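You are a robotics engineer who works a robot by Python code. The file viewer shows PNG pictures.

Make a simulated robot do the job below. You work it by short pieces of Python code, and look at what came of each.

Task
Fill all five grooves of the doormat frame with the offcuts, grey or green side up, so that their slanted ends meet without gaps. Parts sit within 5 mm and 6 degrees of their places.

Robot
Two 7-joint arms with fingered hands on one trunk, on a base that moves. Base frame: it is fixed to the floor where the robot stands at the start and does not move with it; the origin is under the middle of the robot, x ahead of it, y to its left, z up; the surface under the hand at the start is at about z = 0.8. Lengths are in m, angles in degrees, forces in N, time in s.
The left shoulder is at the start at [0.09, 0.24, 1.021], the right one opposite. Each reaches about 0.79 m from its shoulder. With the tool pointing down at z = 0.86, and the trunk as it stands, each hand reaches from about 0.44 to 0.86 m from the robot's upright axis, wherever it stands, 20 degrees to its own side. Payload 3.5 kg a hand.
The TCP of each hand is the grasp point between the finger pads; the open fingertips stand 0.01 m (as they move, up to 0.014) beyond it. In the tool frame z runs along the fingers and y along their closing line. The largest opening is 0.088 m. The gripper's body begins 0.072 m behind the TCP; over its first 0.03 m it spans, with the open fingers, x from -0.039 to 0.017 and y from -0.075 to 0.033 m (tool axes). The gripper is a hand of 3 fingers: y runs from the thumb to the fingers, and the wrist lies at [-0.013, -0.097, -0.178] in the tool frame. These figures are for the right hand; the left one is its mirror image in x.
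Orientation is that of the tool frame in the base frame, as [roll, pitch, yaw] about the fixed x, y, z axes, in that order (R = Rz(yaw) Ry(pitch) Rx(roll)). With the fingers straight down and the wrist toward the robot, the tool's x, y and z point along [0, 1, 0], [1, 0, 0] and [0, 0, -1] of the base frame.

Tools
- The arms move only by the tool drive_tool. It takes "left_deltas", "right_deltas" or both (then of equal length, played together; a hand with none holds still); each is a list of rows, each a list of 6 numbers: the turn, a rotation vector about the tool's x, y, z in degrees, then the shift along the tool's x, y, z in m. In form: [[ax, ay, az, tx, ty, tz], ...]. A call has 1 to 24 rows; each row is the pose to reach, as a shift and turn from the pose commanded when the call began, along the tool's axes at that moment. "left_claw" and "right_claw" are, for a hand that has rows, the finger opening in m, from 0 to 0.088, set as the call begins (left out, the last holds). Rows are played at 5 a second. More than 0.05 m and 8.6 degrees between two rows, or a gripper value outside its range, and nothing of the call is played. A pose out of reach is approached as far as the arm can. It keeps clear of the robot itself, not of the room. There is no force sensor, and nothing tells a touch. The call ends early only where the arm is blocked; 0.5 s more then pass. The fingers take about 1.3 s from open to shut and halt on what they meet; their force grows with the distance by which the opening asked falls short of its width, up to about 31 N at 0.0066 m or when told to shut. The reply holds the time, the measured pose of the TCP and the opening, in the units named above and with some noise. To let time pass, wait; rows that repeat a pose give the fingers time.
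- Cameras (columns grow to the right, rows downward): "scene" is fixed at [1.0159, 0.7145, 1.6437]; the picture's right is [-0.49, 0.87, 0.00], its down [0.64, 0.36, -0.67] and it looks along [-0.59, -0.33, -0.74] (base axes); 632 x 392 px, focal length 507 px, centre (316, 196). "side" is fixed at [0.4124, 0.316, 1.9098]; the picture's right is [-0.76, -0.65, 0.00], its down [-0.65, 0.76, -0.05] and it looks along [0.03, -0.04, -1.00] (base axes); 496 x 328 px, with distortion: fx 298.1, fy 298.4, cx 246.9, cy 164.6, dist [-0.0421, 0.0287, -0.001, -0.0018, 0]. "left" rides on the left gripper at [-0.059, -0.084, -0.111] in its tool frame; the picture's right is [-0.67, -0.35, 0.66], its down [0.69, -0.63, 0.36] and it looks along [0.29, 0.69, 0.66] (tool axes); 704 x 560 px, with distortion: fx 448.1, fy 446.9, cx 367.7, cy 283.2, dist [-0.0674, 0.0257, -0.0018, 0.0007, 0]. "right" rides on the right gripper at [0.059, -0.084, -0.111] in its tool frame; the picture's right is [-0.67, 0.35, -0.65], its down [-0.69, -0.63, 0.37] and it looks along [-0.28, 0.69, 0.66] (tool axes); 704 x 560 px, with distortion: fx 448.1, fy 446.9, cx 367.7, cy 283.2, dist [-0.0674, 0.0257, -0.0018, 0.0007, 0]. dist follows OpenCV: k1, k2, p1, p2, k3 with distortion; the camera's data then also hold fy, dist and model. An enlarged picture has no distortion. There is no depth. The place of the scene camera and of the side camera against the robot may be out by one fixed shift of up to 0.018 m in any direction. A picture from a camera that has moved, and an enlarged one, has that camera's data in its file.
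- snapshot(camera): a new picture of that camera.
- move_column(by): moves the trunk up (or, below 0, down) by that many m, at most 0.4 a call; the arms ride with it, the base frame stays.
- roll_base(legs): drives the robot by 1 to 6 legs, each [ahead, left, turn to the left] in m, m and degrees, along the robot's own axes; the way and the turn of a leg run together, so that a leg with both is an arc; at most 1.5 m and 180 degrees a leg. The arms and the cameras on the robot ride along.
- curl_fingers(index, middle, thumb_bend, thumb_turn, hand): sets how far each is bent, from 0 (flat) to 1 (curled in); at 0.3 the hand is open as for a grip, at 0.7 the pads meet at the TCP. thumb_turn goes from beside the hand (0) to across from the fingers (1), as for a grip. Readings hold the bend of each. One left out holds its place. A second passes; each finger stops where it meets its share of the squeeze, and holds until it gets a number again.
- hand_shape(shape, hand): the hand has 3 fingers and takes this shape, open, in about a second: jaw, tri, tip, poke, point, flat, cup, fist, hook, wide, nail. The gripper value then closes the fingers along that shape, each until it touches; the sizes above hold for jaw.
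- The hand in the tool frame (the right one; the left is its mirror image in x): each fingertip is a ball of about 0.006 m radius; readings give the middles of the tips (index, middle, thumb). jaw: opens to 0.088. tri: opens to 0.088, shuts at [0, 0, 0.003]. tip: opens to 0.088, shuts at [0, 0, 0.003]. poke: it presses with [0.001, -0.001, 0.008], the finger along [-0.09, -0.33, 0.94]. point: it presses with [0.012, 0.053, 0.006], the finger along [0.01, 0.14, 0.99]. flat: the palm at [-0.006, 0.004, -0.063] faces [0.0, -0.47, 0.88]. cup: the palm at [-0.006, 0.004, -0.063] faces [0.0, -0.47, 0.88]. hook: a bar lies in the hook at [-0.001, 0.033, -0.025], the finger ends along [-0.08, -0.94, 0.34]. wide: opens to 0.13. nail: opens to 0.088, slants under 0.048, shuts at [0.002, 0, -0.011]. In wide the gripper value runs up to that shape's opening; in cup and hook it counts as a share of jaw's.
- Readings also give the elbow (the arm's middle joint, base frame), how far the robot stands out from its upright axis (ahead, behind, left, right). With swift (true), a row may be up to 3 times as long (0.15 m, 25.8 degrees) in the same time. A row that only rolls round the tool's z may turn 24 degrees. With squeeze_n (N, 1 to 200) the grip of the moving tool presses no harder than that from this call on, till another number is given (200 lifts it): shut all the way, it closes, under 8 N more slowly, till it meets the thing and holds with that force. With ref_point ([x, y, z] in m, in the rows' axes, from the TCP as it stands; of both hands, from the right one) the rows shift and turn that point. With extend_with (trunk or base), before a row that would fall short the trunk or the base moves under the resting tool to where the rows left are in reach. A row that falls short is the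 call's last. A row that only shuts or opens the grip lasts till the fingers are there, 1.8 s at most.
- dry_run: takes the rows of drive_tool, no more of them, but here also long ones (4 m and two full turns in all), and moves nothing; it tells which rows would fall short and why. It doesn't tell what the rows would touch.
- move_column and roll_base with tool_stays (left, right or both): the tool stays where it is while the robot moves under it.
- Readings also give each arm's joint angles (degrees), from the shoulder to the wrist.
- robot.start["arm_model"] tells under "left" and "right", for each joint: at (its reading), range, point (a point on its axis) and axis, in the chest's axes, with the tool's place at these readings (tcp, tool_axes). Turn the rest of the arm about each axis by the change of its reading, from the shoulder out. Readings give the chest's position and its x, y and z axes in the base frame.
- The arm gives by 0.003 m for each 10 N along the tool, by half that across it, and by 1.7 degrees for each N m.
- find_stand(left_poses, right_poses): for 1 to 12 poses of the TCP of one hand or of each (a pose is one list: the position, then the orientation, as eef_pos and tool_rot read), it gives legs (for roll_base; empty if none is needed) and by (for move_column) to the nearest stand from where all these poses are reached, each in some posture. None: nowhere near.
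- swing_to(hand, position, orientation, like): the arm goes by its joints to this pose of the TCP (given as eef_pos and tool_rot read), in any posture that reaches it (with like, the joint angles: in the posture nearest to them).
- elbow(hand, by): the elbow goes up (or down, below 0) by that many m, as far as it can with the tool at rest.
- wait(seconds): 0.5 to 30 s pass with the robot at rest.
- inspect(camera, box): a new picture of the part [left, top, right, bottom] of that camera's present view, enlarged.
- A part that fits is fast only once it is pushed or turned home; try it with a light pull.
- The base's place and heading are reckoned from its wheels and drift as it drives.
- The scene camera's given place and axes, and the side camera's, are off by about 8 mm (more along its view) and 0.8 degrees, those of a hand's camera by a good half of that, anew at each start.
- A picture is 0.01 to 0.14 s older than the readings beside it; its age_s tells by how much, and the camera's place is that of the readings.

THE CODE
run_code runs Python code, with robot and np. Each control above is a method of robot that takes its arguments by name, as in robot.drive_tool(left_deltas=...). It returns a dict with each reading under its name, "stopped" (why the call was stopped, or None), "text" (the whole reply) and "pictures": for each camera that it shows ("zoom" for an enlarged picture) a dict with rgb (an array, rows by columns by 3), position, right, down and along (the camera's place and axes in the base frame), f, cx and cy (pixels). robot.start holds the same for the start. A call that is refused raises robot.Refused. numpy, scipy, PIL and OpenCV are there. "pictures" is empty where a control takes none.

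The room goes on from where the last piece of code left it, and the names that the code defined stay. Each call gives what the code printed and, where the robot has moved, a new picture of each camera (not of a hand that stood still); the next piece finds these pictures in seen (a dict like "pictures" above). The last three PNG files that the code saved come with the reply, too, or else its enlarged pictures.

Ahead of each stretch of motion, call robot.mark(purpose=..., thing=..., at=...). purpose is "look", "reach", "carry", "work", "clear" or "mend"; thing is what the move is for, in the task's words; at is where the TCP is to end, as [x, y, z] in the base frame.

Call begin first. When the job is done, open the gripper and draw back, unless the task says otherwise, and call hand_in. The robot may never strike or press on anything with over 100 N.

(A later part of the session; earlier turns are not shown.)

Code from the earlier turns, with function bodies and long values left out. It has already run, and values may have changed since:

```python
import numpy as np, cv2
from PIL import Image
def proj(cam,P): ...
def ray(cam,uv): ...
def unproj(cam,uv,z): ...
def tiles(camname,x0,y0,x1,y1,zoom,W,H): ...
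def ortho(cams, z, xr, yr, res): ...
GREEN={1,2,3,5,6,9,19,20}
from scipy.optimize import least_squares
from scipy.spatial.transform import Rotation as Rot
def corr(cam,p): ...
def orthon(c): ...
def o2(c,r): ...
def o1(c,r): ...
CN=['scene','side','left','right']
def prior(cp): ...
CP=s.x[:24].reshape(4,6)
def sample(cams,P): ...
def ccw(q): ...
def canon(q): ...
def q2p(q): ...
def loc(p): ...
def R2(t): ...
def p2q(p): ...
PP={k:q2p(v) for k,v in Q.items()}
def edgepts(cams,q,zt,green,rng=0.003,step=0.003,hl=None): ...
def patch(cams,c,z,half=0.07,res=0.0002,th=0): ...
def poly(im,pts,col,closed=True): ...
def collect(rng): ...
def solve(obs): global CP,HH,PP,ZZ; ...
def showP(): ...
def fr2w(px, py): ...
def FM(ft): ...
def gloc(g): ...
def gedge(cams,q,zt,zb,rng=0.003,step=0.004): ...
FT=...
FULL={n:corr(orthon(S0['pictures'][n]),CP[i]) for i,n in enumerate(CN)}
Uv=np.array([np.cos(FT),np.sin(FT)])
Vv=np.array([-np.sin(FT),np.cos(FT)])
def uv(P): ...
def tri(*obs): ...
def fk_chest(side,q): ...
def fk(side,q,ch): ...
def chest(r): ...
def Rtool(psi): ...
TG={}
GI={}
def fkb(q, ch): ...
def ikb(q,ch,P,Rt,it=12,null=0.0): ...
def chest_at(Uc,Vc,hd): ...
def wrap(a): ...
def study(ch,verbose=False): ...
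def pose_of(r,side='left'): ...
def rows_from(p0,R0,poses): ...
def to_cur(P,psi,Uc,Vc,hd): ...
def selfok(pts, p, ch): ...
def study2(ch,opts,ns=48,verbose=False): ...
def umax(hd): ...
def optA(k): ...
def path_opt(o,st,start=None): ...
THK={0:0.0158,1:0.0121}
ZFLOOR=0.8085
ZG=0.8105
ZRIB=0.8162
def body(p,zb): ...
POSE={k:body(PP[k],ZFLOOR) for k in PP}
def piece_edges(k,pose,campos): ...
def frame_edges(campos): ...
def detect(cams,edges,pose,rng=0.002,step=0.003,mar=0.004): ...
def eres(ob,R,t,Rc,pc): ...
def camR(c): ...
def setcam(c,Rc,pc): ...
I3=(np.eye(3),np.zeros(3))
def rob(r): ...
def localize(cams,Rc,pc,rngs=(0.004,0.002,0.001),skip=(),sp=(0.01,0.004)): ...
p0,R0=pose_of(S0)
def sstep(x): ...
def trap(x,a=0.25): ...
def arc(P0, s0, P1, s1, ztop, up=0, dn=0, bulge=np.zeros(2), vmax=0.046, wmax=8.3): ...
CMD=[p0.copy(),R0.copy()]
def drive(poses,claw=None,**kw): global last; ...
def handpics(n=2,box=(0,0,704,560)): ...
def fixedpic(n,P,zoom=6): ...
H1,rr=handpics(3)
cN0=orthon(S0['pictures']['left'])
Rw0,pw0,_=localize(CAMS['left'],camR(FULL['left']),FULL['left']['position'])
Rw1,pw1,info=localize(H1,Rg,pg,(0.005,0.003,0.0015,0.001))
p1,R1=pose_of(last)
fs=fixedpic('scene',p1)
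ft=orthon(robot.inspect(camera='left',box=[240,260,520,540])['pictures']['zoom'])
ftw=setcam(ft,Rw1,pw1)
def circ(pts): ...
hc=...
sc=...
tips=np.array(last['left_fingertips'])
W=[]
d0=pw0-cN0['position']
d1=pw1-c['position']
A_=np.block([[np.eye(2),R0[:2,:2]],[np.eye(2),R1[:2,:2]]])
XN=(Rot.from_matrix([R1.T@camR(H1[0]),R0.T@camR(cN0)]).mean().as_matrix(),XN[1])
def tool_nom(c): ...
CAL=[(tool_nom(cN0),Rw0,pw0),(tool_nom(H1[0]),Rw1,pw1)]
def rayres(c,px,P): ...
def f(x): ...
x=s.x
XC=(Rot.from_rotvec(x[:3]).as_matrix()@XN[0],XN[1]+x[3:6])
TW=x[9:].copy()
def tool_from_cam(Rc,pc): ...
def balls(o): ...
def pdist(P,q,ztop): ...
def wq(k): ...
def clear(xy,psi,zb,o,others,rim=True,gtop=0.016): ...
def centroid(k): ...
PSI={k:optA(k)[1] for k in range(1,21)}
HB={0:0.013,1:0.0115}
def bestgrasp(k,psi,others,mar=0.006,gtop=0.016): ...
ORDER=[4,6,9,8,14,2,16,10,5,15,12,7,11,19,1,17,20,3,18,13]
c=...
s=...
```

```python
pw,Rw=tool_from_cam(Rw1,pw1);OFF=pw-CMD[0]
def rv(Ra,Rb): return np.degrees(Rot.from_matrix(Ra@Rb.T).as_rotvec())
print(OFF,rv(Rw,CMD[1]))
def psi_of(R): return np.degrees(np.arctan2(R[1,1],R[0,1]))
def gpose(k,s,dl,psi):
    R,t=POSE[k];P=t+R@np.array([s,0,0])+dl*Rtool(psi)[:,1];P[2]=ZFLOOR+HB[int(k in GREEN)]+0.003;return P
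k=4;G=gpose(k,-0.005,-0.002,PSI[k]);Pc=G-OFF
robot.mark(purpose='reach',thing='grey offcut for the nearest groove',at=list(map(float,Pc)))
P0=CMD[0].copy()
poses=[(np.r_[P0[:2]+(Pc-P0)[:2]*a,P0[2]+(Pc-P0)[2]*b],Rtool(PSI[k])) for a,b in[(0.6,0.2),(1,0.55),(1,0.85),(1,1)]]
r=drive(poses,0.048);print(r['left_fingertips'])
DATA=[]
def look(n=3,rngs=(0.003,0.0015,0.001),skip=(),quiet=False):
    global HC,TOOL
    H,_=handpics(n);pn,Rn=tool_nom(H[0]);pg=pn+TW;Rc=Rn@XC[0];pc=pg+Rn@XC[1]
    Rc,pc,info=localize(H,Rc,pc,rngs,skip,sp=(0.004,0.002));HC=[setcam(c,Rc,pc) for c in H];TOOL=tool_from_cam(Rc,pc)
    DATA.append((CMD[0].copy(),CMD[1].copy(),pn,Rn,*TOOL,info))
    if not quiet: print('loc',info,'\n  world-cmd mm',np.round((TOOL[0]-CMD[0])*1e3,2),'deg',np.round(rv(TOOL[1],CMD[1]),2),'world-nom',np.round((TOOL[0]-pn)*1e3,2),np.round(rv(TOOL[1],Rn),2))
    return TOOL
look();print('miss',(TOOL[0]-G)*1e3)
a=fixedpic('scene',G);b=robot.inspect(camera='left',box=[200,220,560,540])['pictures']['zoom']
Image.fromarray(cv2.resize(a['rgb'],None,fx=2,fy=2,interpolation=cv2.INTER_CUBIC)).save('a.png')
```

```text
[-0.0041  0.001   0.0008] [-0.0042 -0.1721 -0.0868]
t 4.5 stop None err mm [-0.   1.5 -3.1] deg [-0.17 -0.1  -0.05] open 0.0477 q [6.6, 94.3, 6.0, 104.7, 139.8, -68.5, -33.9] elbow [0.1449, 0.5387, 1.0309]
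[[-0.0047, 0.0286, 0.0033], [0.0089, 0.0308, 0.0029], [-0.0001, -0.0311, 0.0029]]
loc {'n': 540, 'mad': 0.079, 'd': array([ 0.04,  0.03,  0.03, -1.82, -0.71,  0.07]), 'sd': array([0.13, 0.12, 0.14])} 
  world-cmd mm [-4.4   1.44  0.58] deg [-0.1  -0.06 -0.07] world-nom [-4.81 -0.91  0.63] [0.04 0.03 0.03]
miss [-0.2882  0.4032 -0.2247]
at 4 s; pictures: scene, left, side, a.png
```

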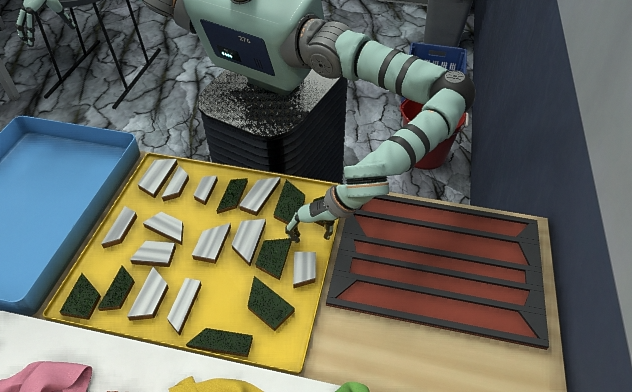

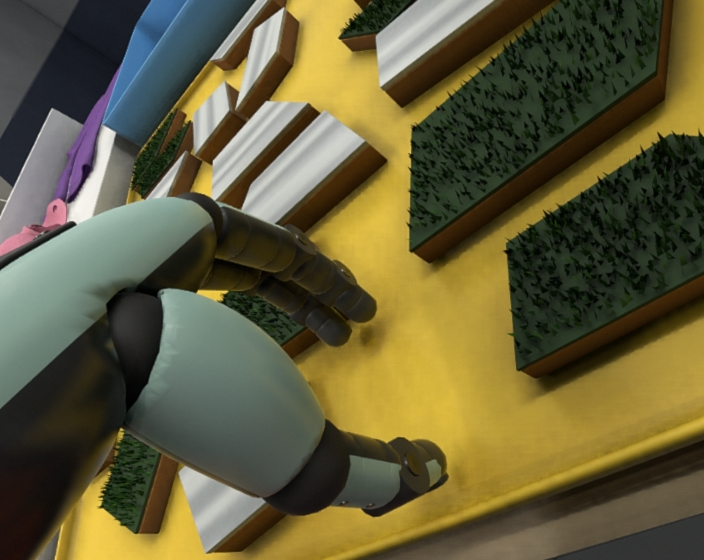

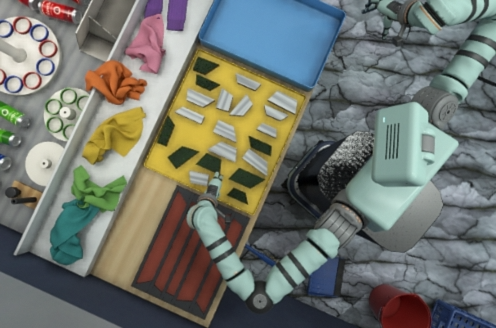

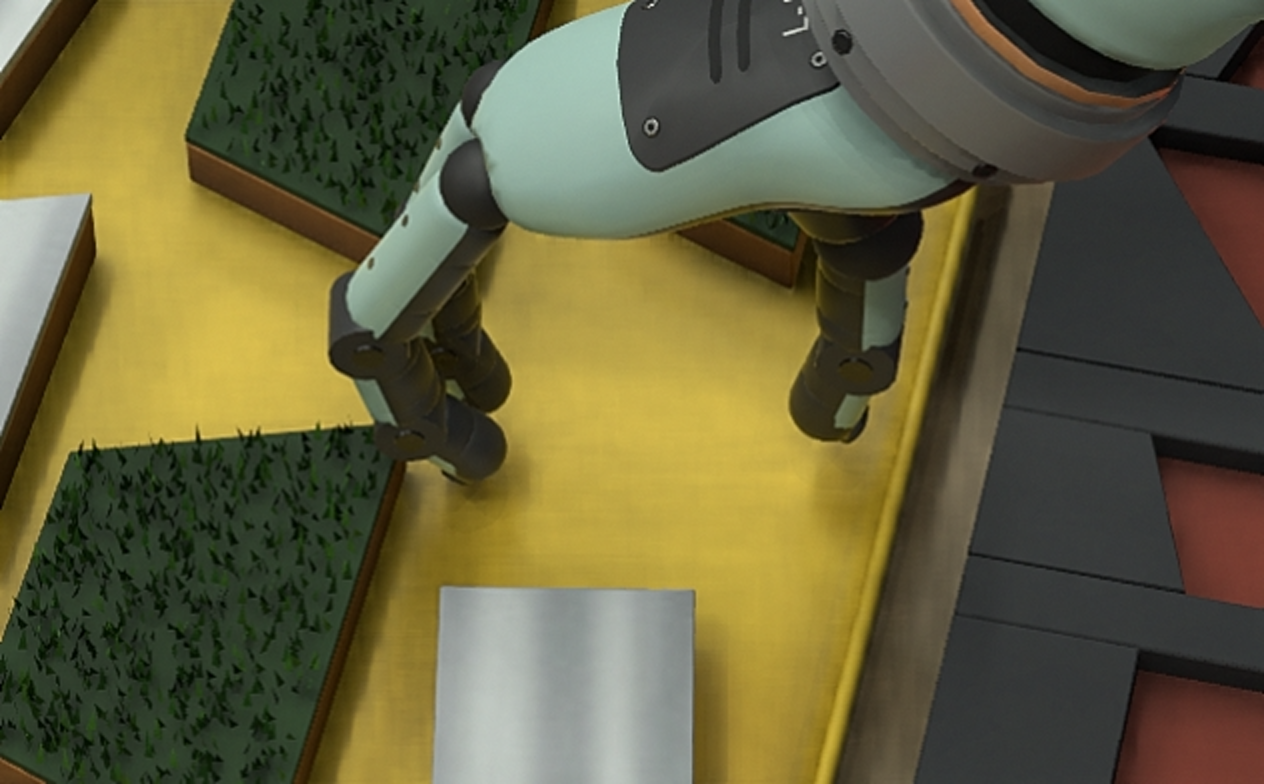

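```python
def fixedtiles(n,box=None):
    i=CN.index(n);H,W=FULL[n]['rgb'].shape[:2]
    box=box or ((30,140,560,385) if n=='scene' else (125,40,320,325))
    return [corr(orthon(c),CP[i]) for c in tiles(n,*box,6,W,H)]
SC=fixedtiles('scene');SD=fixedtiles('side')
def overview(cams,z=0.8225,name='ov.png'):
    im,tp=patch(cams,R2(FT)@np.array([0.61,0.25]),z,0.48,0.0006,FT)
    for k in POSE:
        poly(im,tp(wq(k)),(255,0,0));cv2.putText(im,str(k),tuple(tp(POSE[k][1]).astype(int)),0,0.7,(255,0,0),2)
    Image.fromarray(im[370:-370]).save(name)
overview(SC,name='a.png');overview(SD,name='b.png')
```

```text
at 4 s; pictures: a.png, b.png
```

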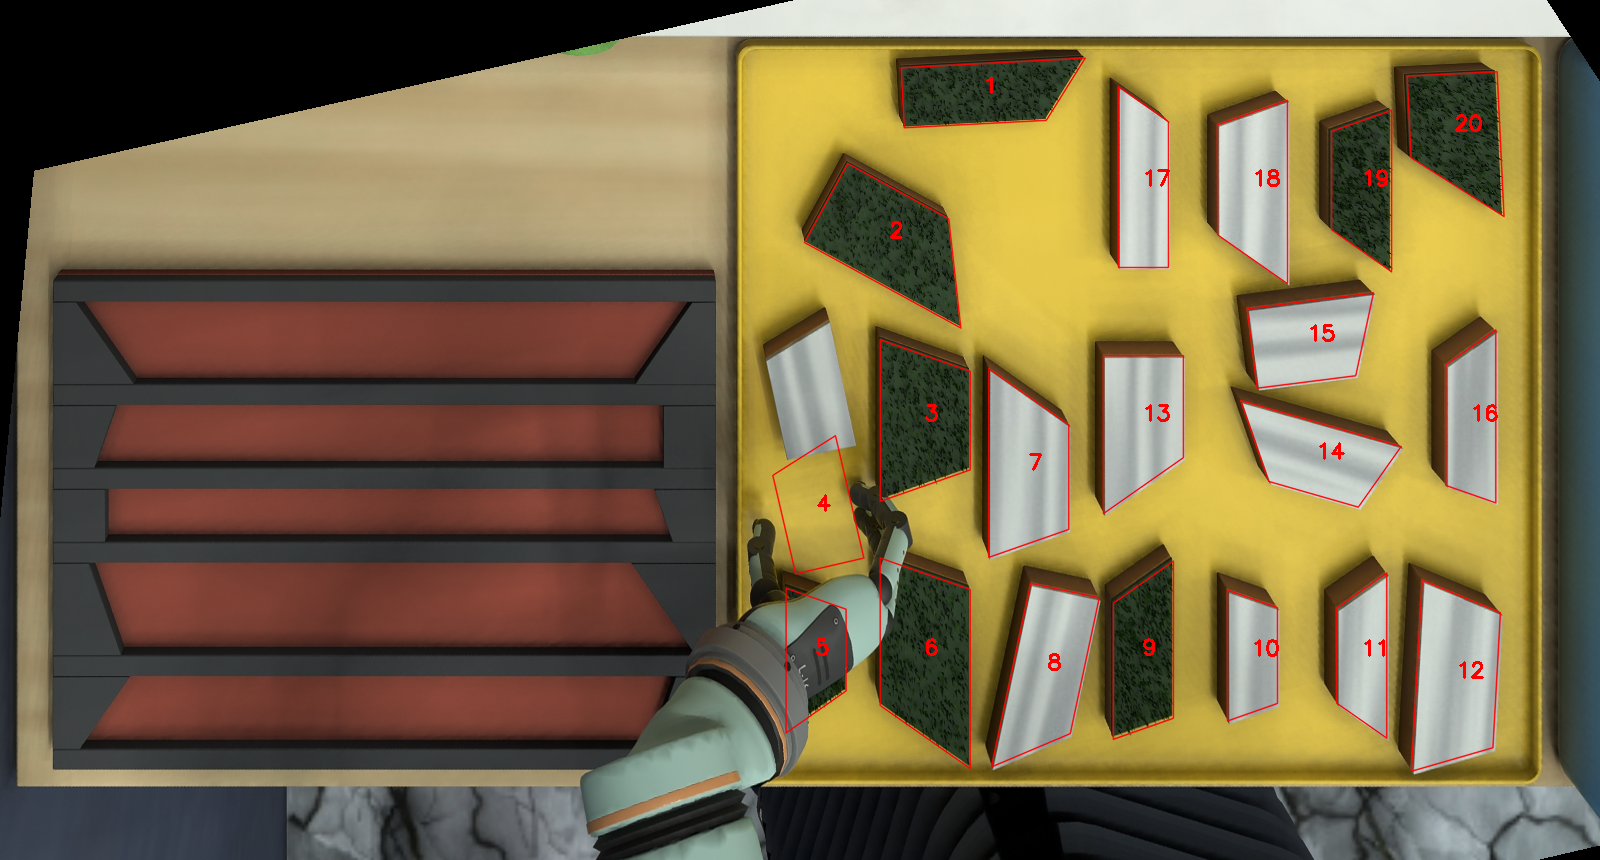

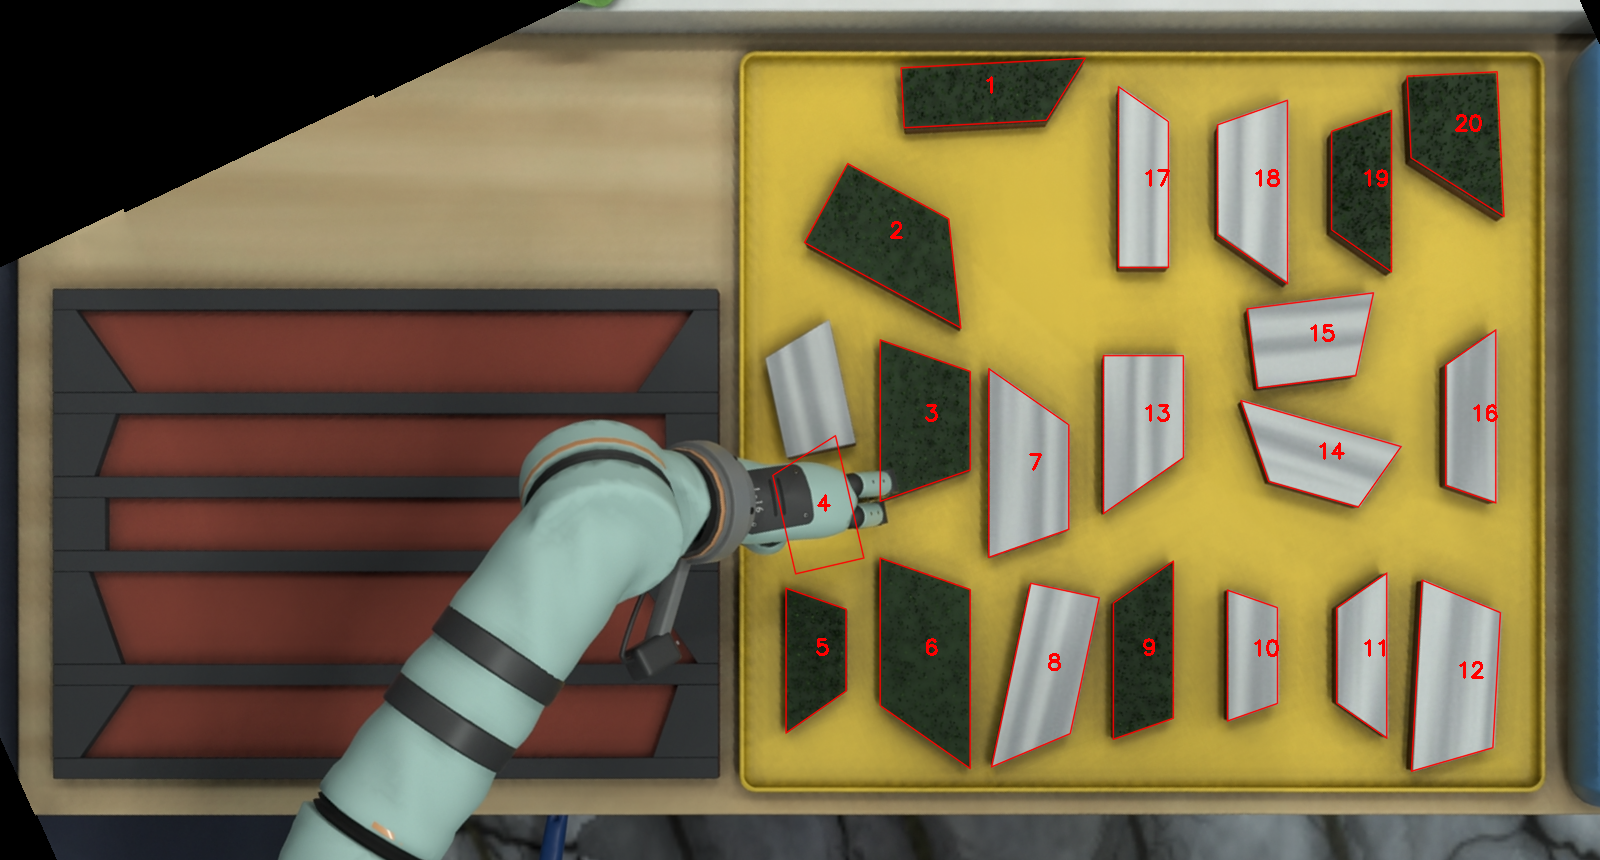

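```python
def fitpiece(k,views,pose,rngs=(0.003,0.0015,0.001),sp=(0.0005,0.05,0.005,0.0001)):
    # sp: prior on tilt, yaw, xy, z
    R0_,t0=pose;R,t=pose
    for rng in rngs:
        obs=[(detect(v,piece_edges(k,(R,t),v[0]['position']),(R,t),rng,0.002,0.003),camR(v[0]),v[0]['position']) for v in views]
        obs=[o for o in obs if len(o[0])]
        if not obs: return pose,dict(n=[0],mad=9,d=np.zeros(6),sd=np.ones(6)*9)
        def raw(x):
            R=Rot.from_rotvec(x[:3]).as_matrix()@R0_;return [eres(o,R,t0+x[3:],Rc,pc) for o,Rc,pc in obs]
        sg=np.concatenate([o[:,9] for o,_,_ in obs])*0.0002*max(1,rng/0.001)
        f=lambda x:np.r_[0.6*rob(np.concatenate(raw(x))/sg),x/np.array([sp[0],sp[0],sp[1],sp[2],sp[2],sp[3]])]
        s=least_squares(f,np.r_[Rot.from_matrix(R@R0_.T).as_rotvec(),t-t0],x_scale=[0.01]*3+[0.001]*3)
        R=Rot.from_rotvec(s.x[:3]).as_matrix()@R0_;t=t0+s.x[3:]
    sd=np.sqrt(np.diag(np.linalg.inv(s.jac.T@s.jac)));rr=raw(s.x)
    return (R,t),dict(n=[len(r) for r in rr],mad=[round(float(np.median(abs(r)))*1e3,2) for r in rr],d=np.round(np.r_[np.degrees(s.x[:3]),s.x[3:]*1e3],2),sd=np.round(np.r_[np.degrees(sd[:3]),sd[3:]*1e3],2))
POSE[4]=(POSE[4][0],POSE[4][1]+np.r_[0.0695*Uv+0.0045*Vv,0])
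POSE[4],info=fitpiece(4,[SC,SD],POSE[4],(0.004,0.002,0.001));print(info,uv(POSE[4][1]))
for k in POSE:
    _,info=fitpiece(k,[SC,SD],POSE[k],(0.002,0.001));print(k,info['n'],info['mad'],info['d'][2:5])
def yaw_of(R): return np.degrees(np.arctan2(R[1,0],R[0,0]))
def psi_for(k,ref):
    a=yaw_of(POSE[k][0])+90;return ref+(a-ref+90)%180-90
PSI[4]=psi_for(4,PSI[4]);print(PSI[4],bestgrasp(4,PSI[4],[j for j in POSE if j!=4]))
```

```text
{'n': [101, 101], 'mad': [0.03, 0.08], 'd': array([ 0.  , -0.  , -0.92, -0.17, -0.01,  0.07]), 'sd': array([0.03, 0.03, 0.09, 0.05, 0.04, 0.08])} [0.6312 0.2447]
1 [127, 40] [0.09, 0.1] [ 0.06  0.06 -0.13]
2 [137, 87] [0.01, 0.01] [0.   0.03 0.  ]
3 [120, 62] [0.01, 0.09] [-0.01  0.06 -0.03]
4 [101, 101] [0.05, 0.08] [-0.  0.  0.]
5 [22, 29] [0.14, 0.02] [ 0.07  0.14 -0.25]
6 [115, 71] [0.01, 0.09] [-0.02  0.03 -0.03]
7 [133, 133] [0.02, 0.01] [-0.03 -0.03 -0.23]
8 [134, 134] [0.04, 0.07] [ 0.02  0.02 -0.11]
9 [110, 63] [0.08, 0.09] [0.01 0.17 0.02]
10 [87, 89] [0.07, 0.11] [ 0.03 -0.03 -0.19]
11 [105, 105] [0.07, 0.1] [ 0.04 -0.03 -0.19]
12 [139, 139] [0.02, 0.07] [ 0.02  0.01 -0.26]
13 [121, 121] [0.04, 0.09] [ 0.01  0.1  -0.08]
14 [115, 115] [0.04, 0.11] [ 0.17 -0.01 -0.16]
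15 [107, 107] [0.04, 0.08] [ 0.1   0.07 -0.14]
16 [112, 112] [0.02, 0.09] [-0.    0.02 -0.18]
17 [121, 121] [0.06, 0.1] [ 0.1 -0.  -0.1]
18 [126, 126] [0.02, 0.1] [-0.    0.08 -0.16]
19 [109, 63] [0.09, 0.17] [0.06 0.03 0.02]
20 [113, 75] [0.07, 0.08] [ 0.05 -0.02  0.05]
-60.875721580461075 (np.float64(0.0010000000000000148), -0.00075, (np.float64(0.0010554436570762021), np.float64(0.0011924475187064841)))
at 4 s; pictures: none, as the robot has not moved
```

```python
OFF=TOOL[0]-CMD[0]
k=4;GS=(0.001,-0.00075);G=gpose(k,*GS,PSI[k]);Pc=G-OFF
robot.mark(purpose='mend',thing='grey offcut that shifted in the tray',at=list(map(float,Pc)))
P0=CMD[0].copy();s0=psi_of(CMD[1])
poses=[(np.r_[P0[:2]+(Pc-P0)[:2]*a,P0[2]+b],Rtool(s0+(PSI[k]-s0)*a)) for a,b in[(0,0.012),(0.12,0.021),(0.5,0.024),(0.88,0.022),(1,0.017),(1,0.007),(1,0)]]
r=drive(poses)
look();print('miss',(TOOL[0]-G)*1e3)
def check_grasp(k,show=True):
    a=fixedpic('scene',POSE[k][1]);b=fixedpic('side',POSE[k][1])
    pose,info=fitpiece(k,[[a],[b],HC],POSE[k]);print('piece',k,info)
    l=TOOL[1].T@(pose[1]-TOOL[0]);print('  piece in tool mm',np.round(l*1e3,1),'yaw off',round((yaw_of(pose[0])+90-psi_of(TOOL[1])+90)%180-90,2))
    if show: showfit(k,pose,a)
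    return pose,info
def showfit(k,pose,a,name='a.png',extra=None):
    g=int(k in GREEN);top=np.c_[loc(PP[k]),np.full(4,THK[g])]@pose[0].T+pose[1]
    hb=setcam(orthon(robot.inspect(camera='left',box=[200,200,600,540])['pictures']['zoom']),camR(HC[0]),HC[0]['position']);ims=[]
    for c in(a,hb):
        sc_=560/c['rgb'].shape[0];im=cv2.resize(c['rgb'],None,fx=sc_,fy=sc_,interpolation=cv2.INTER_CUBIC)[:560]
        poly(im,(proj(c,top)+0.5)*sc_-0.5,(255,0,255))
        if extra is not None: poly(im,(proj(c,extra)+0.5)*sc_-0.5,(0,255,255))
        ims.append(im)
    Image.fromarray(np.hstack(ims)).save(name)
pose,info=check_grasp(4)
```

```text
t 6.3 stop None err mm [-0.2  1.9 -1.1] deg [-0.   -0.    0.18] open 0.0477 q [39.4, 84.1, -16.6, 85.4, 138.9, -84.3, -32.1] elbow [0.2122, 0.5246, 0.9862]
loc {'n': 472, 'mad': 0.07, 'd': array([ 0.02,  0.06, -0.07, -1.05, -0.61,  1.94]), 'sd': array([0.13, 0.13, 0.17])} 
  world-cmd mm [-4.23  1.67  1.28] deg [-0.16  0.08  0.26] world-nom [-4.14 -1.    2.48] [ 0.02  0.06 -0.07]
miss [0.1691 0.2273 0.4692]
piece 4 {'n': [81, 50, 68], 'mad': [0.07, 0.08, 0.03], 'd': array([-0.  ,  0.  , -0.06, -0.07, -0.03, -0.  ]), 'sd': array([0.03, 0.03, 0.1 , 0.06, 0.04, 0.06])}
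  piece in tool mm [-1.3  0.8 16.4] yaw off -0.32
at 6 s; pictures: scene, left, side, a.png
```

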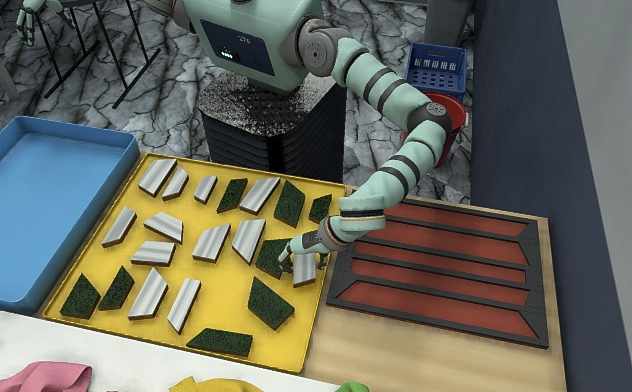

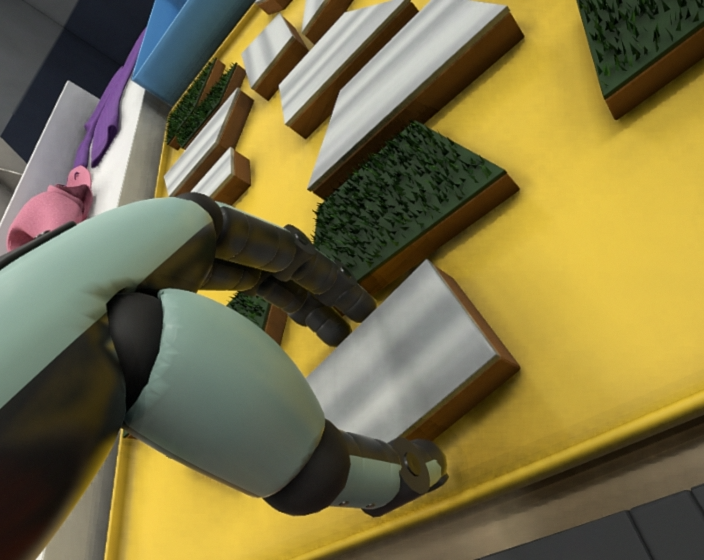

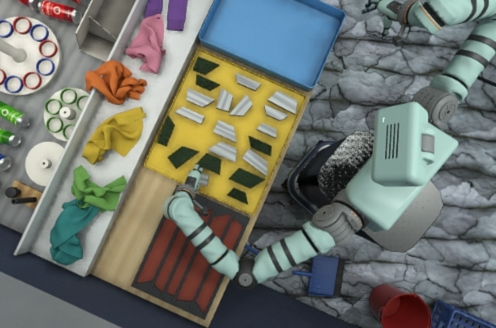

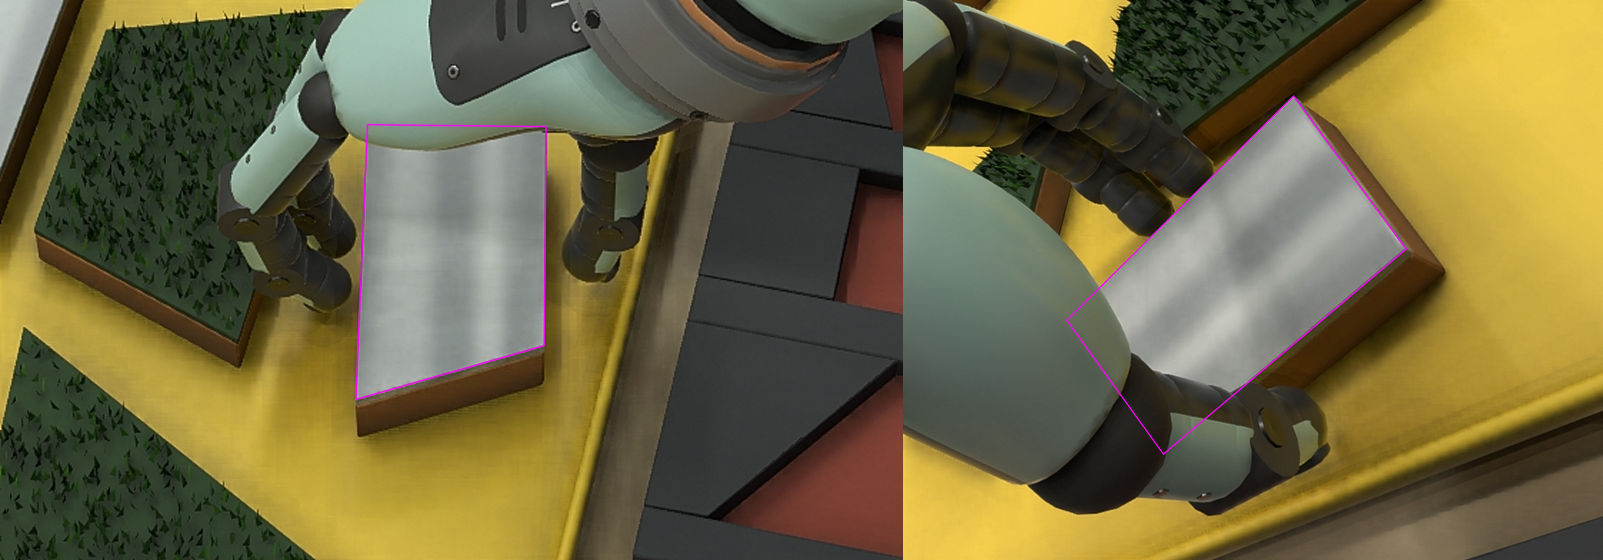

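```python
POSE[4]=pose
robot.mark(purpose='reach',thing='grey offcut for the nearest groove',at=list(map(float,CMD[0])))
r=drive([(CMD[0].copy(),CMD[1])],0.0,squeeze_n=15);print(r['left_fingertips'],r['left_bend'])
HELD=4
look()
a=fixedpic('scene',POSE[4][1]);b=fixedpic('side',POSE[4][1])
pose,info=fitpiece(4,[[a],[b],HC],POSE[4],sp=(0.05,0.05,0.005,0.003));print(info);showfit(4,pose,a)
INH=(TOOL[1].T@pose[0],TOOL[1].T@(pose[1]-TOOL[0]));print(INH)
```

```text
t 8.2 stop None err mm [ 0.1  2.  -0.8] deg [-0.   -0.    0.18] open 0.0355 q [39.5, 84.0, -16.6, 85.3, 138.9, -84.3, -32.1] elbow [0.2122, 0.5246, 0.9862]
[[-0.0051, 0.0246, 0.0036], [0.009, 0.025, 0.0033], [-0.0003, -0.0256, 0.0032]] [0.53, 0.53, 0.55, 1.0]
loc {'n': 424, 'mad': 0.077, 'd': array([ 0.01,  0.03, -0.03, -1.26, -0.91,  1.67]), 'sd': array([0.16, 0.26, 0.24])} 
  world-cmd mm [-4.13  1.55  1.37] deg [-0.15  0.04  0.3 ] world-nom [-4.28 -1.25  2.25] [ 0.01  0.03 -0.03]
{'n': [69, 44, 60], 'mad': [0.07, 0.07, 0.12], 'd': array([ 0.13,  0.19,  0.55, -0.49,  1.4 ,  0.3 ]), 'sd': array([0.28, 0.28, 0.11, 0.13, 0.1 , 0.11])}
(array([[ 1.    , -0.0033, -0.0001],
       [-0.0033, -1.    ,  0.0055],
       [-0.0001, -0.0055, -1.    ]]), array([-0.0011, -0.0008,  0.0162]))
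at 8 s; pictures: scene, left, side, a.png
```

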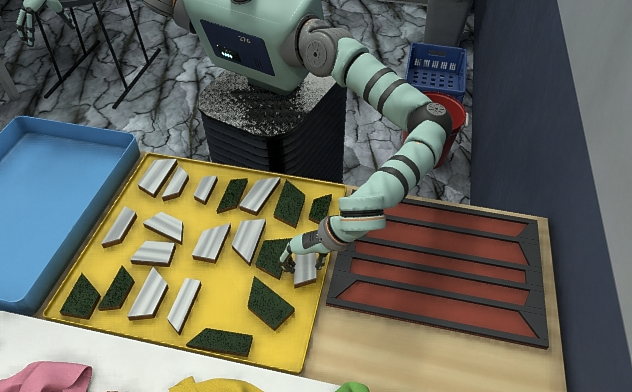

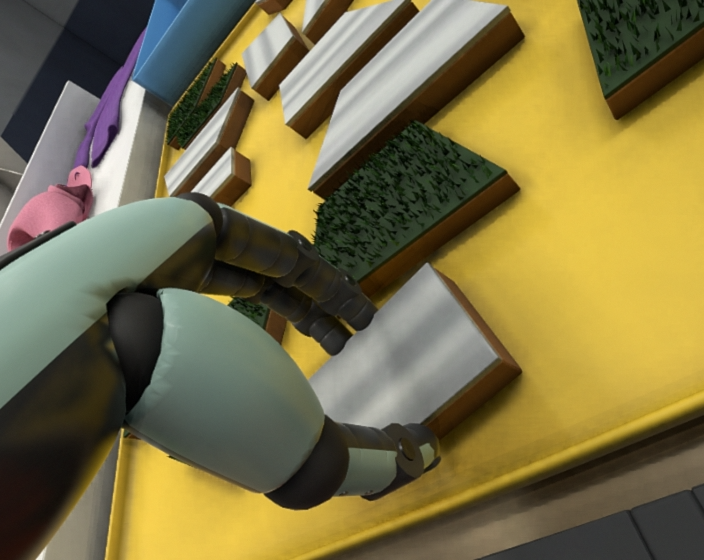

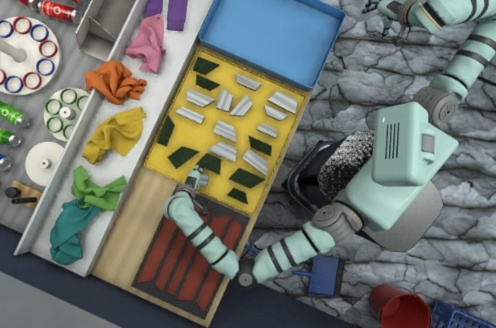

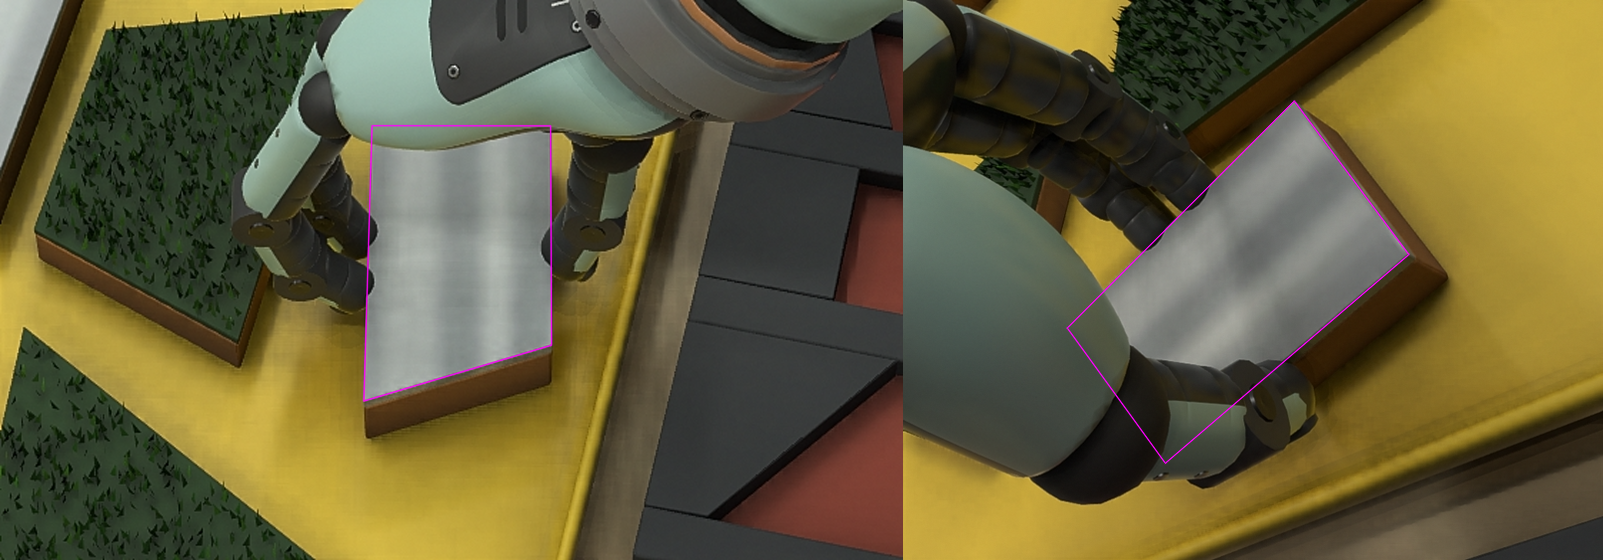

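```python
def target_tool(k,zb,psi):
    # level tool, piece over its place
    Rt=Rtool(psi);yaw=yaw_of(Rt@INH[0]);d=wrap(np.degrees(TG[k][2])-yaw);assert abs(d)<10,d
    Rt=Rtool(psi+d);return np.r_[TG[k][:2],zb]-Rt@INH[1],psi+d
def dry(poses):
    r=robot.dry_run(left_deltas=rows_from(*CMD,poses));t=r['text'].split('\n')[0];return t.startswith('every row'),t
def bulge_for(P0,P1,umin=0.53):
    u=((P0+P1)/2)[:2]@Uv;return Uv*max(0,umin-u) if abs((P1-P0)[:2]@Vv)>0.25 and min(P0[:2]@Vv,P1[:2]@Vv)<0.13 else np.zeros(2)
THING={0:'farthest groove',1:'second groove from the back',2:'middle groove',3:'second groove from the front',4:'nearest groove'}
def name(k): return ('green' if k in GREEN else 'grey')+' offcut for the '+THING[GI[k]]
PSIC=[PSI[4]]
def carry(k,psi,close=False,ztop=0.864,bulge=None):
    P,ps=target_tool(k,0.830,psi);Pc=P-OFF;P0=CMD[0].copy()
    Ps,ss=arc(P0,PSIC[0],Pc,ps,ztop-OFF[2],up=1.5,dn=0.5,bulge=bulge_for(P0,Pc) if bulge is None else bulge)
    poses=[(p,Rtool(s)) for p,s in zip(Ps,ss)];ok,t=dry(poses[:24]);print(len(poses),t)
    if not ok: return False
    robot.mark(purpose='carry',thing=name(k),at=list(map(float,Pc)))
    drive(poses);PSIC[0]=ps;return True
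def measure_held(k,show=True):
    global INH,OFF
    look();OFF=TOOL[0]-CMD[0]
    g=(TOOL[1]@INH[0],TOOL[0]+TOOL[1]@INH[1]);a=fixedpic('scene',g[1]);b=fixedpic('side',g[1])
    pose,info=fitpiece(k,[[a],[b],HC],g,sp=(0.03,0.05,0.004,0.002));print('held',info)
    INH=(TOOL[1].T@pose[0],TOOL[1].T@(pose[1]-TOOL[0]));POSE[k]=pose
    Rt=Rot.from_euler('z',TG[k][2]).as_matrix()
    print('  to target: U,V mm',np.round(uv(np.r_[TG[k][:2],0]-pose[1])*1e3,2),'z',round(pose[1][2],4),'rot',np.round(rv(Rt,pose[0]),2))
    if show: showfit(k,pose,a,extra=np.c_[p2q(TG[k]),np.full(4,ZRIB)])
    return pose
OFF=TOOL[0]-CMD[0]
if carry(4,17): measure_held(4)
```

```text
Traceback (most recent call last):
  File "code33", line 31, in <module>
    if carry(4,17): measure_held(4)
       ~~~~~^^^^^^
  File "code33", line 15, in carry
    Ps,ss=arc(P0,PSIC[0],Pc,ps,ztop-OFF[2],up=1.5,dn=0.5,bulge=bulge_for(P0,Pc) if bulge is None else bulge)
          ~~~^^^^^^^^^^^^^^^^^^^^^^^^^^^^^^^^^^^^^^^^^^^^^^^^^^^^^^^^^^^^^^^^^^^^^^^^^^^^^^^^^^^^^^^^^^^^^^^
  File "code21", line 99, in arc
    for N in range(3+up+dn,60):
             ~~~~~^^^^^^^^^^^^
TypeError: 'float' object cannot be interpreted as an integer
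at 8 s; pictures: none, as the robot has not moved
```

```python
def arc(P0,s0,P1,s1,ztop,up=0,dn=0,bulge=np.zeros(2),vmax=0.046,wmax=8.4):
    P0=np.asarray(P0,float);P1=np.asarray(P1,float)
    for N in range(int(np.ceil(3+up+dn)),60):
        i=np.arange(0,N+1.);h=trap((i-up)/(N-up-dn),0.2);xy=P0[:2]+h[:,None]*(P1-P0)[:2]+(4*h*(1-h))[:,None]*bulge
        nu=min(up+2.5,N/2);nd=min(dn+2.5,N/2)
        if ztop is None: z=P0[2]+(P1[2]-P0[2])*sstep(i/N)
        else: z=P0[2]+(ztop-P0[2])*(1-(1-np.clip(i/nu,0,1))**1.7)+(P1[2]-ztop)*sstep((i-(N-nd))/nd)
        P=np.c_[xy,z];ps=s0+(s1-s0)*h
        if np.linalg.norm(np.diff(P,axis=0),axis=1).max()<=vmax and abs(np.diff(ps)).max()<=wmax: break
    return P[1:],ps[1:]
if carry(4,17): measure_held(4)
```

```text
14 every row is in reach
t 11.4 stop None err mm [-1.2  1.  -0.3] deg [ 0.16  0.15 -0.11] open 0.0354 q [-45.3, 56.1, 67.8, 105.4, 109.5, -74.0, 11.1] elbow [-0.0809, 0.4889, 0.9799]
loc {'n': 176, 'mad': 0.013, 'd': array([-0.06,  0.11,  0.05,  0.04,  0.01,  1.03]), 'sd': array([0.59, 1.91, 0.33])} 
  world-cmd mm [-2.96  1.74  1.46] deg [ 0.03  0.13 -0.03] world-nom [-3.18 -0.36  1.48] [-0.06  0.11  0.05]
held {'n': [50, 43, 52], 'mad': [0.06, 0.17, 0.06], 'd': array([-0.11,  0.28, -0.39,  0.64, -0.75, -0.4 ]), 'sd': array([0.18, 0.25, 0.16, 0.09, 0.09, 0.1 ])}
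  to target: U,V mm [-1.53  1.05] z 0.8297 rot [ 0.17 -0.72  0.43]
at 11 s; pictures: scene, left, side, a.png
```

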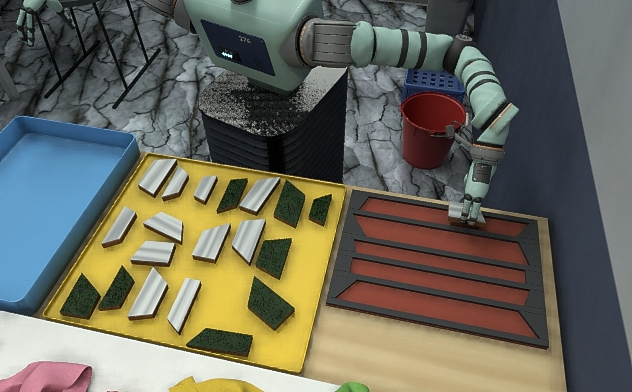

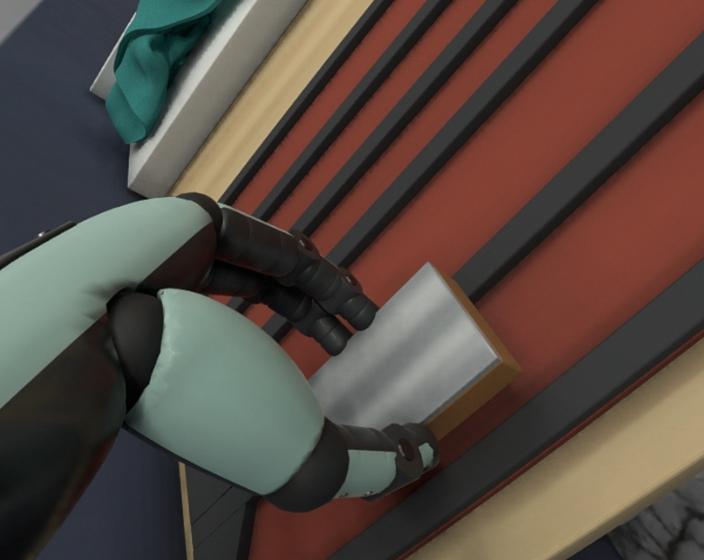

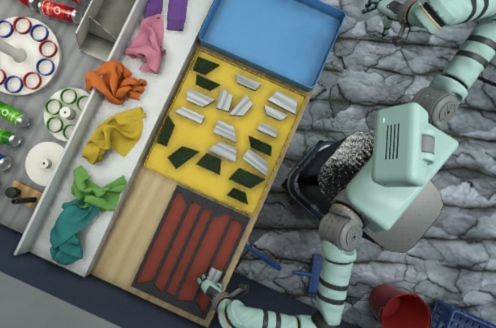

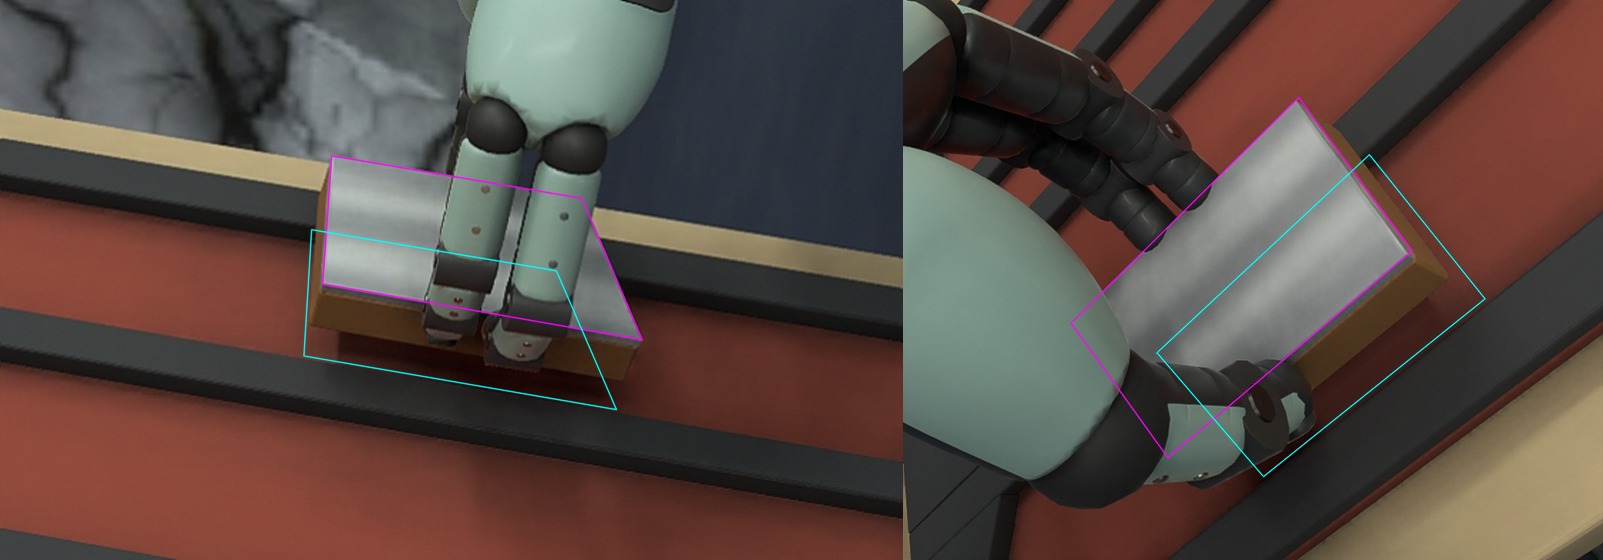

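```python
def static_obs(cs,pc,rng,skip=()):
    obs=[detect(cs,frame_edges(pc),I3,rng,0.005,0.006)]
    for k in POSE:
        if k==HELD or k in skip: continue
        o=detect(cs,piece_edges(k,POSE[k],pc),POSE[k],rng)
        o[:,:3]=o[:,:3]@POSE[k][0].T+POSE[k][1];o[:,3:6]=o[:,3:6]@POSE[k][0].T;obs.append(o)
    return np.vstack(obs)
def joint(k,H,views,rngs=(0.003,0.0015,0.001,0.0008),off=None):
    off=OFF if off is None else off
    pn,Rn=tool_nom(H[0]);Rt0=Rot.from_matrix([Rn,CMD[1]]).mean().as_matrix();pt0=CMD[0]+off;x=np.zeros(12)
    def unpack(x):
        Rt=Rot.from_rotvec(x[:3]).as_matrix()@Rt0;pt=pt0+x[3:6]
        return Rt,pt,Rt@XC[0],pt+Rt@XC[1],Rt@Rot.from_rotvec(x[6:9]).as_matrix()@INH[0],pt+Rt@(INH[1]+x[9:12])
    pri=np.array([0.005]*3+[0.003]*3+[0.02,0.02,0.02,0.0015,0.0015,0.001])
    for rng in rngs:
        Rt,pt,Rc,pc,R,t=unpack(x);cs=[setcam(c,Rc,pc) for c in H];m=max(1,rng/0.001)
        so=static_obs(cs,pc,rng);ss=so[:,9]*np.clip(np.linalg.norm(so[:,10:]-pc,axis=1)*0.0008,0.00015,0.0004)*m
        ho=detect(cs,piece_edges(k,(R,t),pc),(R,t),rng,0.002,0.003)
        fo=[(detect(v,piece_edges(k,(R,t),v[0]['position']),(R,t),rng,0.002,0.003),camR(v[0]),v[0]['position']) for v in views]
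        def raw(x):
            Rt,pt,Rc,pc,R,t=unpack(x);return [eres(so,*I3,Rc,pc),eres(ho,R,t,Rc,pc)]+[eres(o,R,t,a,b) for o,a,b in fo]
        sg=np.concatenate([ss,ho[:,9]*0.00015*m]+[o[:,9]*w*m for (o,_,_),w in zip(fo,(0.0002,0.0003))])
        s=least_squares(lambda x:np.r_[0.55*rob(np.concatenate(raw(x))/sg),x/pri],x,x_scale=pri);x=s.x
    Rt,pt,Rc,pc,R,t=unpack(x);rr=raw(x);C=np.linalg.inv(s.jac.T@s.jac)
    J=np.array([(unpack(x+1e-6*e)[5]-t)/1e-6 for e in np.eye(12)]).T
    info=dict(n=[len(r) for r in rr],mad=[round(float(np.median(abs(r)))*1e3,2) if len(r) else 9 for r in rr],slip=np.round(np.r_[np.degrees(x[6:9]),x[9:]*1e3],2),sd=np.round(np.sqrt(np.diag(J@C@J.T))*1e3,2))
    return (pt,Rt),[setcam(c,Rc,pc) for c in H],(R,t),info
def measure_held(k,show=True,**kw):
    global INH,OFF,TOOL,HC
    H,_=handpics(3);g=CMD[0]+OFF+CMD[1]@INH[1];a=fixedpic('scene',g);b=fixedpic('side',g)
    TOOL,HC,pose,info=joint(k,H,[[a],[b]],**kw);OFF=TOOL[0]-CMD[0];DATA.append((CMD[0].copy(),CMD[1].copy(),*tool_nom(H[0]),*TOOL,info))
    print('held',info,'\n  OFF',np.round(OFF*1e3,2),np.round(rv(TOOL[1],CMD[1]),2))
    INH=(TOOL[1].T@pose[0],TOOL[1].T@(pose[1]-TOOL[0]));POSE[k]=pose
    Rt=Rot.from_euler('z',TG[k][2]).as_matrix()
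    print('  to target: U,V mm',np.round(uv(np.r_[TG[k][:2],0]-pose[1])*1e3,2),'z',round(pose[1][2],4),'rot',np.round(rv(Rt,pose[0]),2),'in hand',np.round(INH[1]*1e3,1))
    if show: showfit(k,pose,a,extra=np.c_[p2q(TG[k]),np.full(4,ZRIB)])
    return pose
INH=(np.array([[1,-0.0033,0],[-0.0033,-1,0.0055],[0,-0.0055,-1.]]),np.array([-0.0011,-0.0008,0.0162]));INH=(Rot.from_matrix(INH[0]).as_matrix(),INH[1])
measure_held(4);
```

```text
held {'n': [175, 52, 51, 47], 'mad': [0.01, 0.03, 0.07, 0.28], 'slip': array([ 0.34,  0.1 ,  0.35, -0.67,  0.28,  0.25]), 'sd': array([0.1 , 0.1 , 0.11])} 
  OFF [-2.82  1.45  1.34] [ 0.03  0.1  -0.03]
  to target: U,V mm [-1.47  1.15] z 0.8297 rot [ 0.06 -0.76  0.38] in hand [-1.8 -0.5 16.4]
at 11 s; pictures: a.png
```

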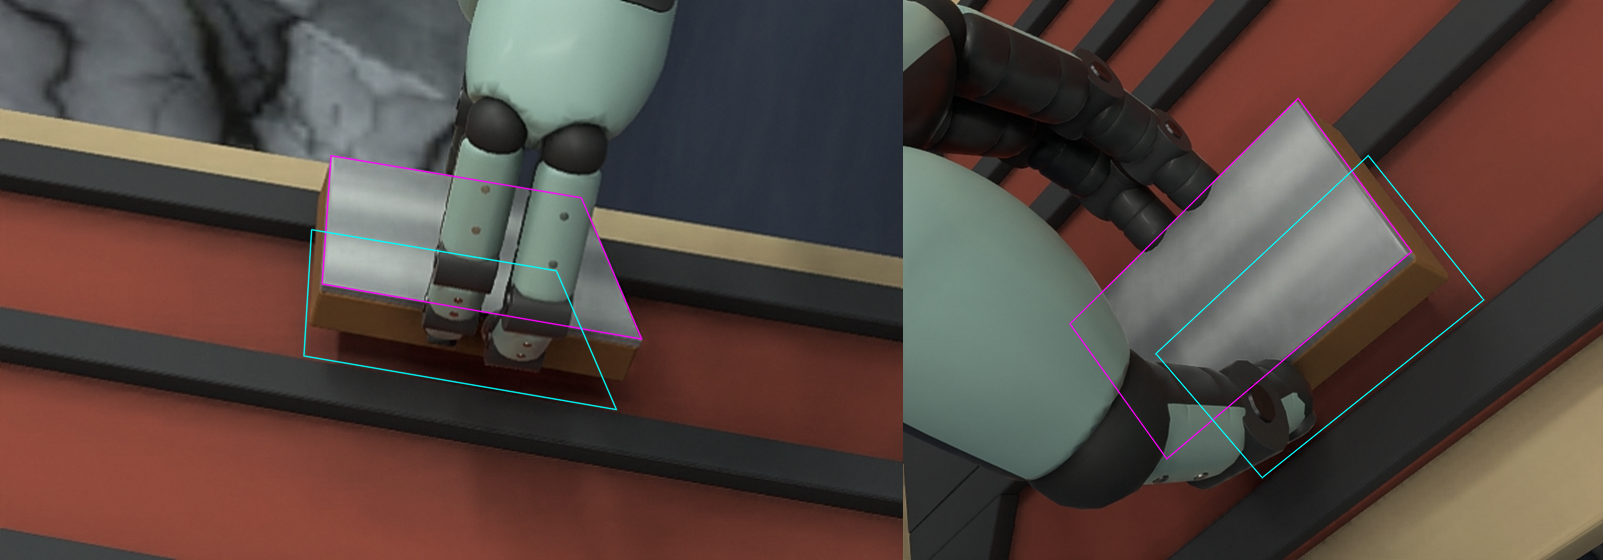

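```python
def lower(k,lift=0.0008,du=0,dv=0,level=False):
    R,t=POSE[k];Rt=Rot.from_euler('z',TG[k][2]).as_matrix();d=rv(Rt,R)
    dR=Rot.from_rotvec(np.radians(d if level else [0,0,d[2]])).as_matrix()
    tgt=np.r_[TG[k][:2]+du*Uv+dv*Vv,ZG+lift];pt=tgt-dR@(t-TOOL[0]);Pc=pt-OFF;P0=CMD[0].copy();Rn=dR@CMD[1]
    poses=[(np.r_[Pc[:2],P0[2]+(Pc-P0)[2]*b],Rn) for b in(0.12,0.45,0.8,1)]
    robot.mark(purpose='carry',thing=name(k),at=list(map(float,Pc)))
    drive(poses);PSIC[0]+=d[2]
lower(4);measure_held(4);
```

```text
t 12.7 stop None err mm [-1.6  2.  -2.4] deg [0.07 0.13 0.02] open 0.0354 q [-43.8, 54.8, 64.9, 105.4, 106.8, -72.2, 10.3] elbow [-0.0811, 0.4844, 0.9695]
held {'n': [162, 51, 58, 44], 'mad': [0.01, 0.04, 0.05, 0.19], 'slip': array([ 0.09, -0.14,  0.05, -0.06, -0.13, -0.14]), 'sd': array([0.08, 0.09, 0.09])} 
  OFF [-2.16  1.17  1.15] [0.05 0.2  0.07]
  to target: U,V mm [-0.4  0.5] z 0.8112 rot [ 0.21 -0.91 -0.05] in hand [-1.8 -0.6 16.3]
at 13 s; pictures: scene, left, side, a.png
```

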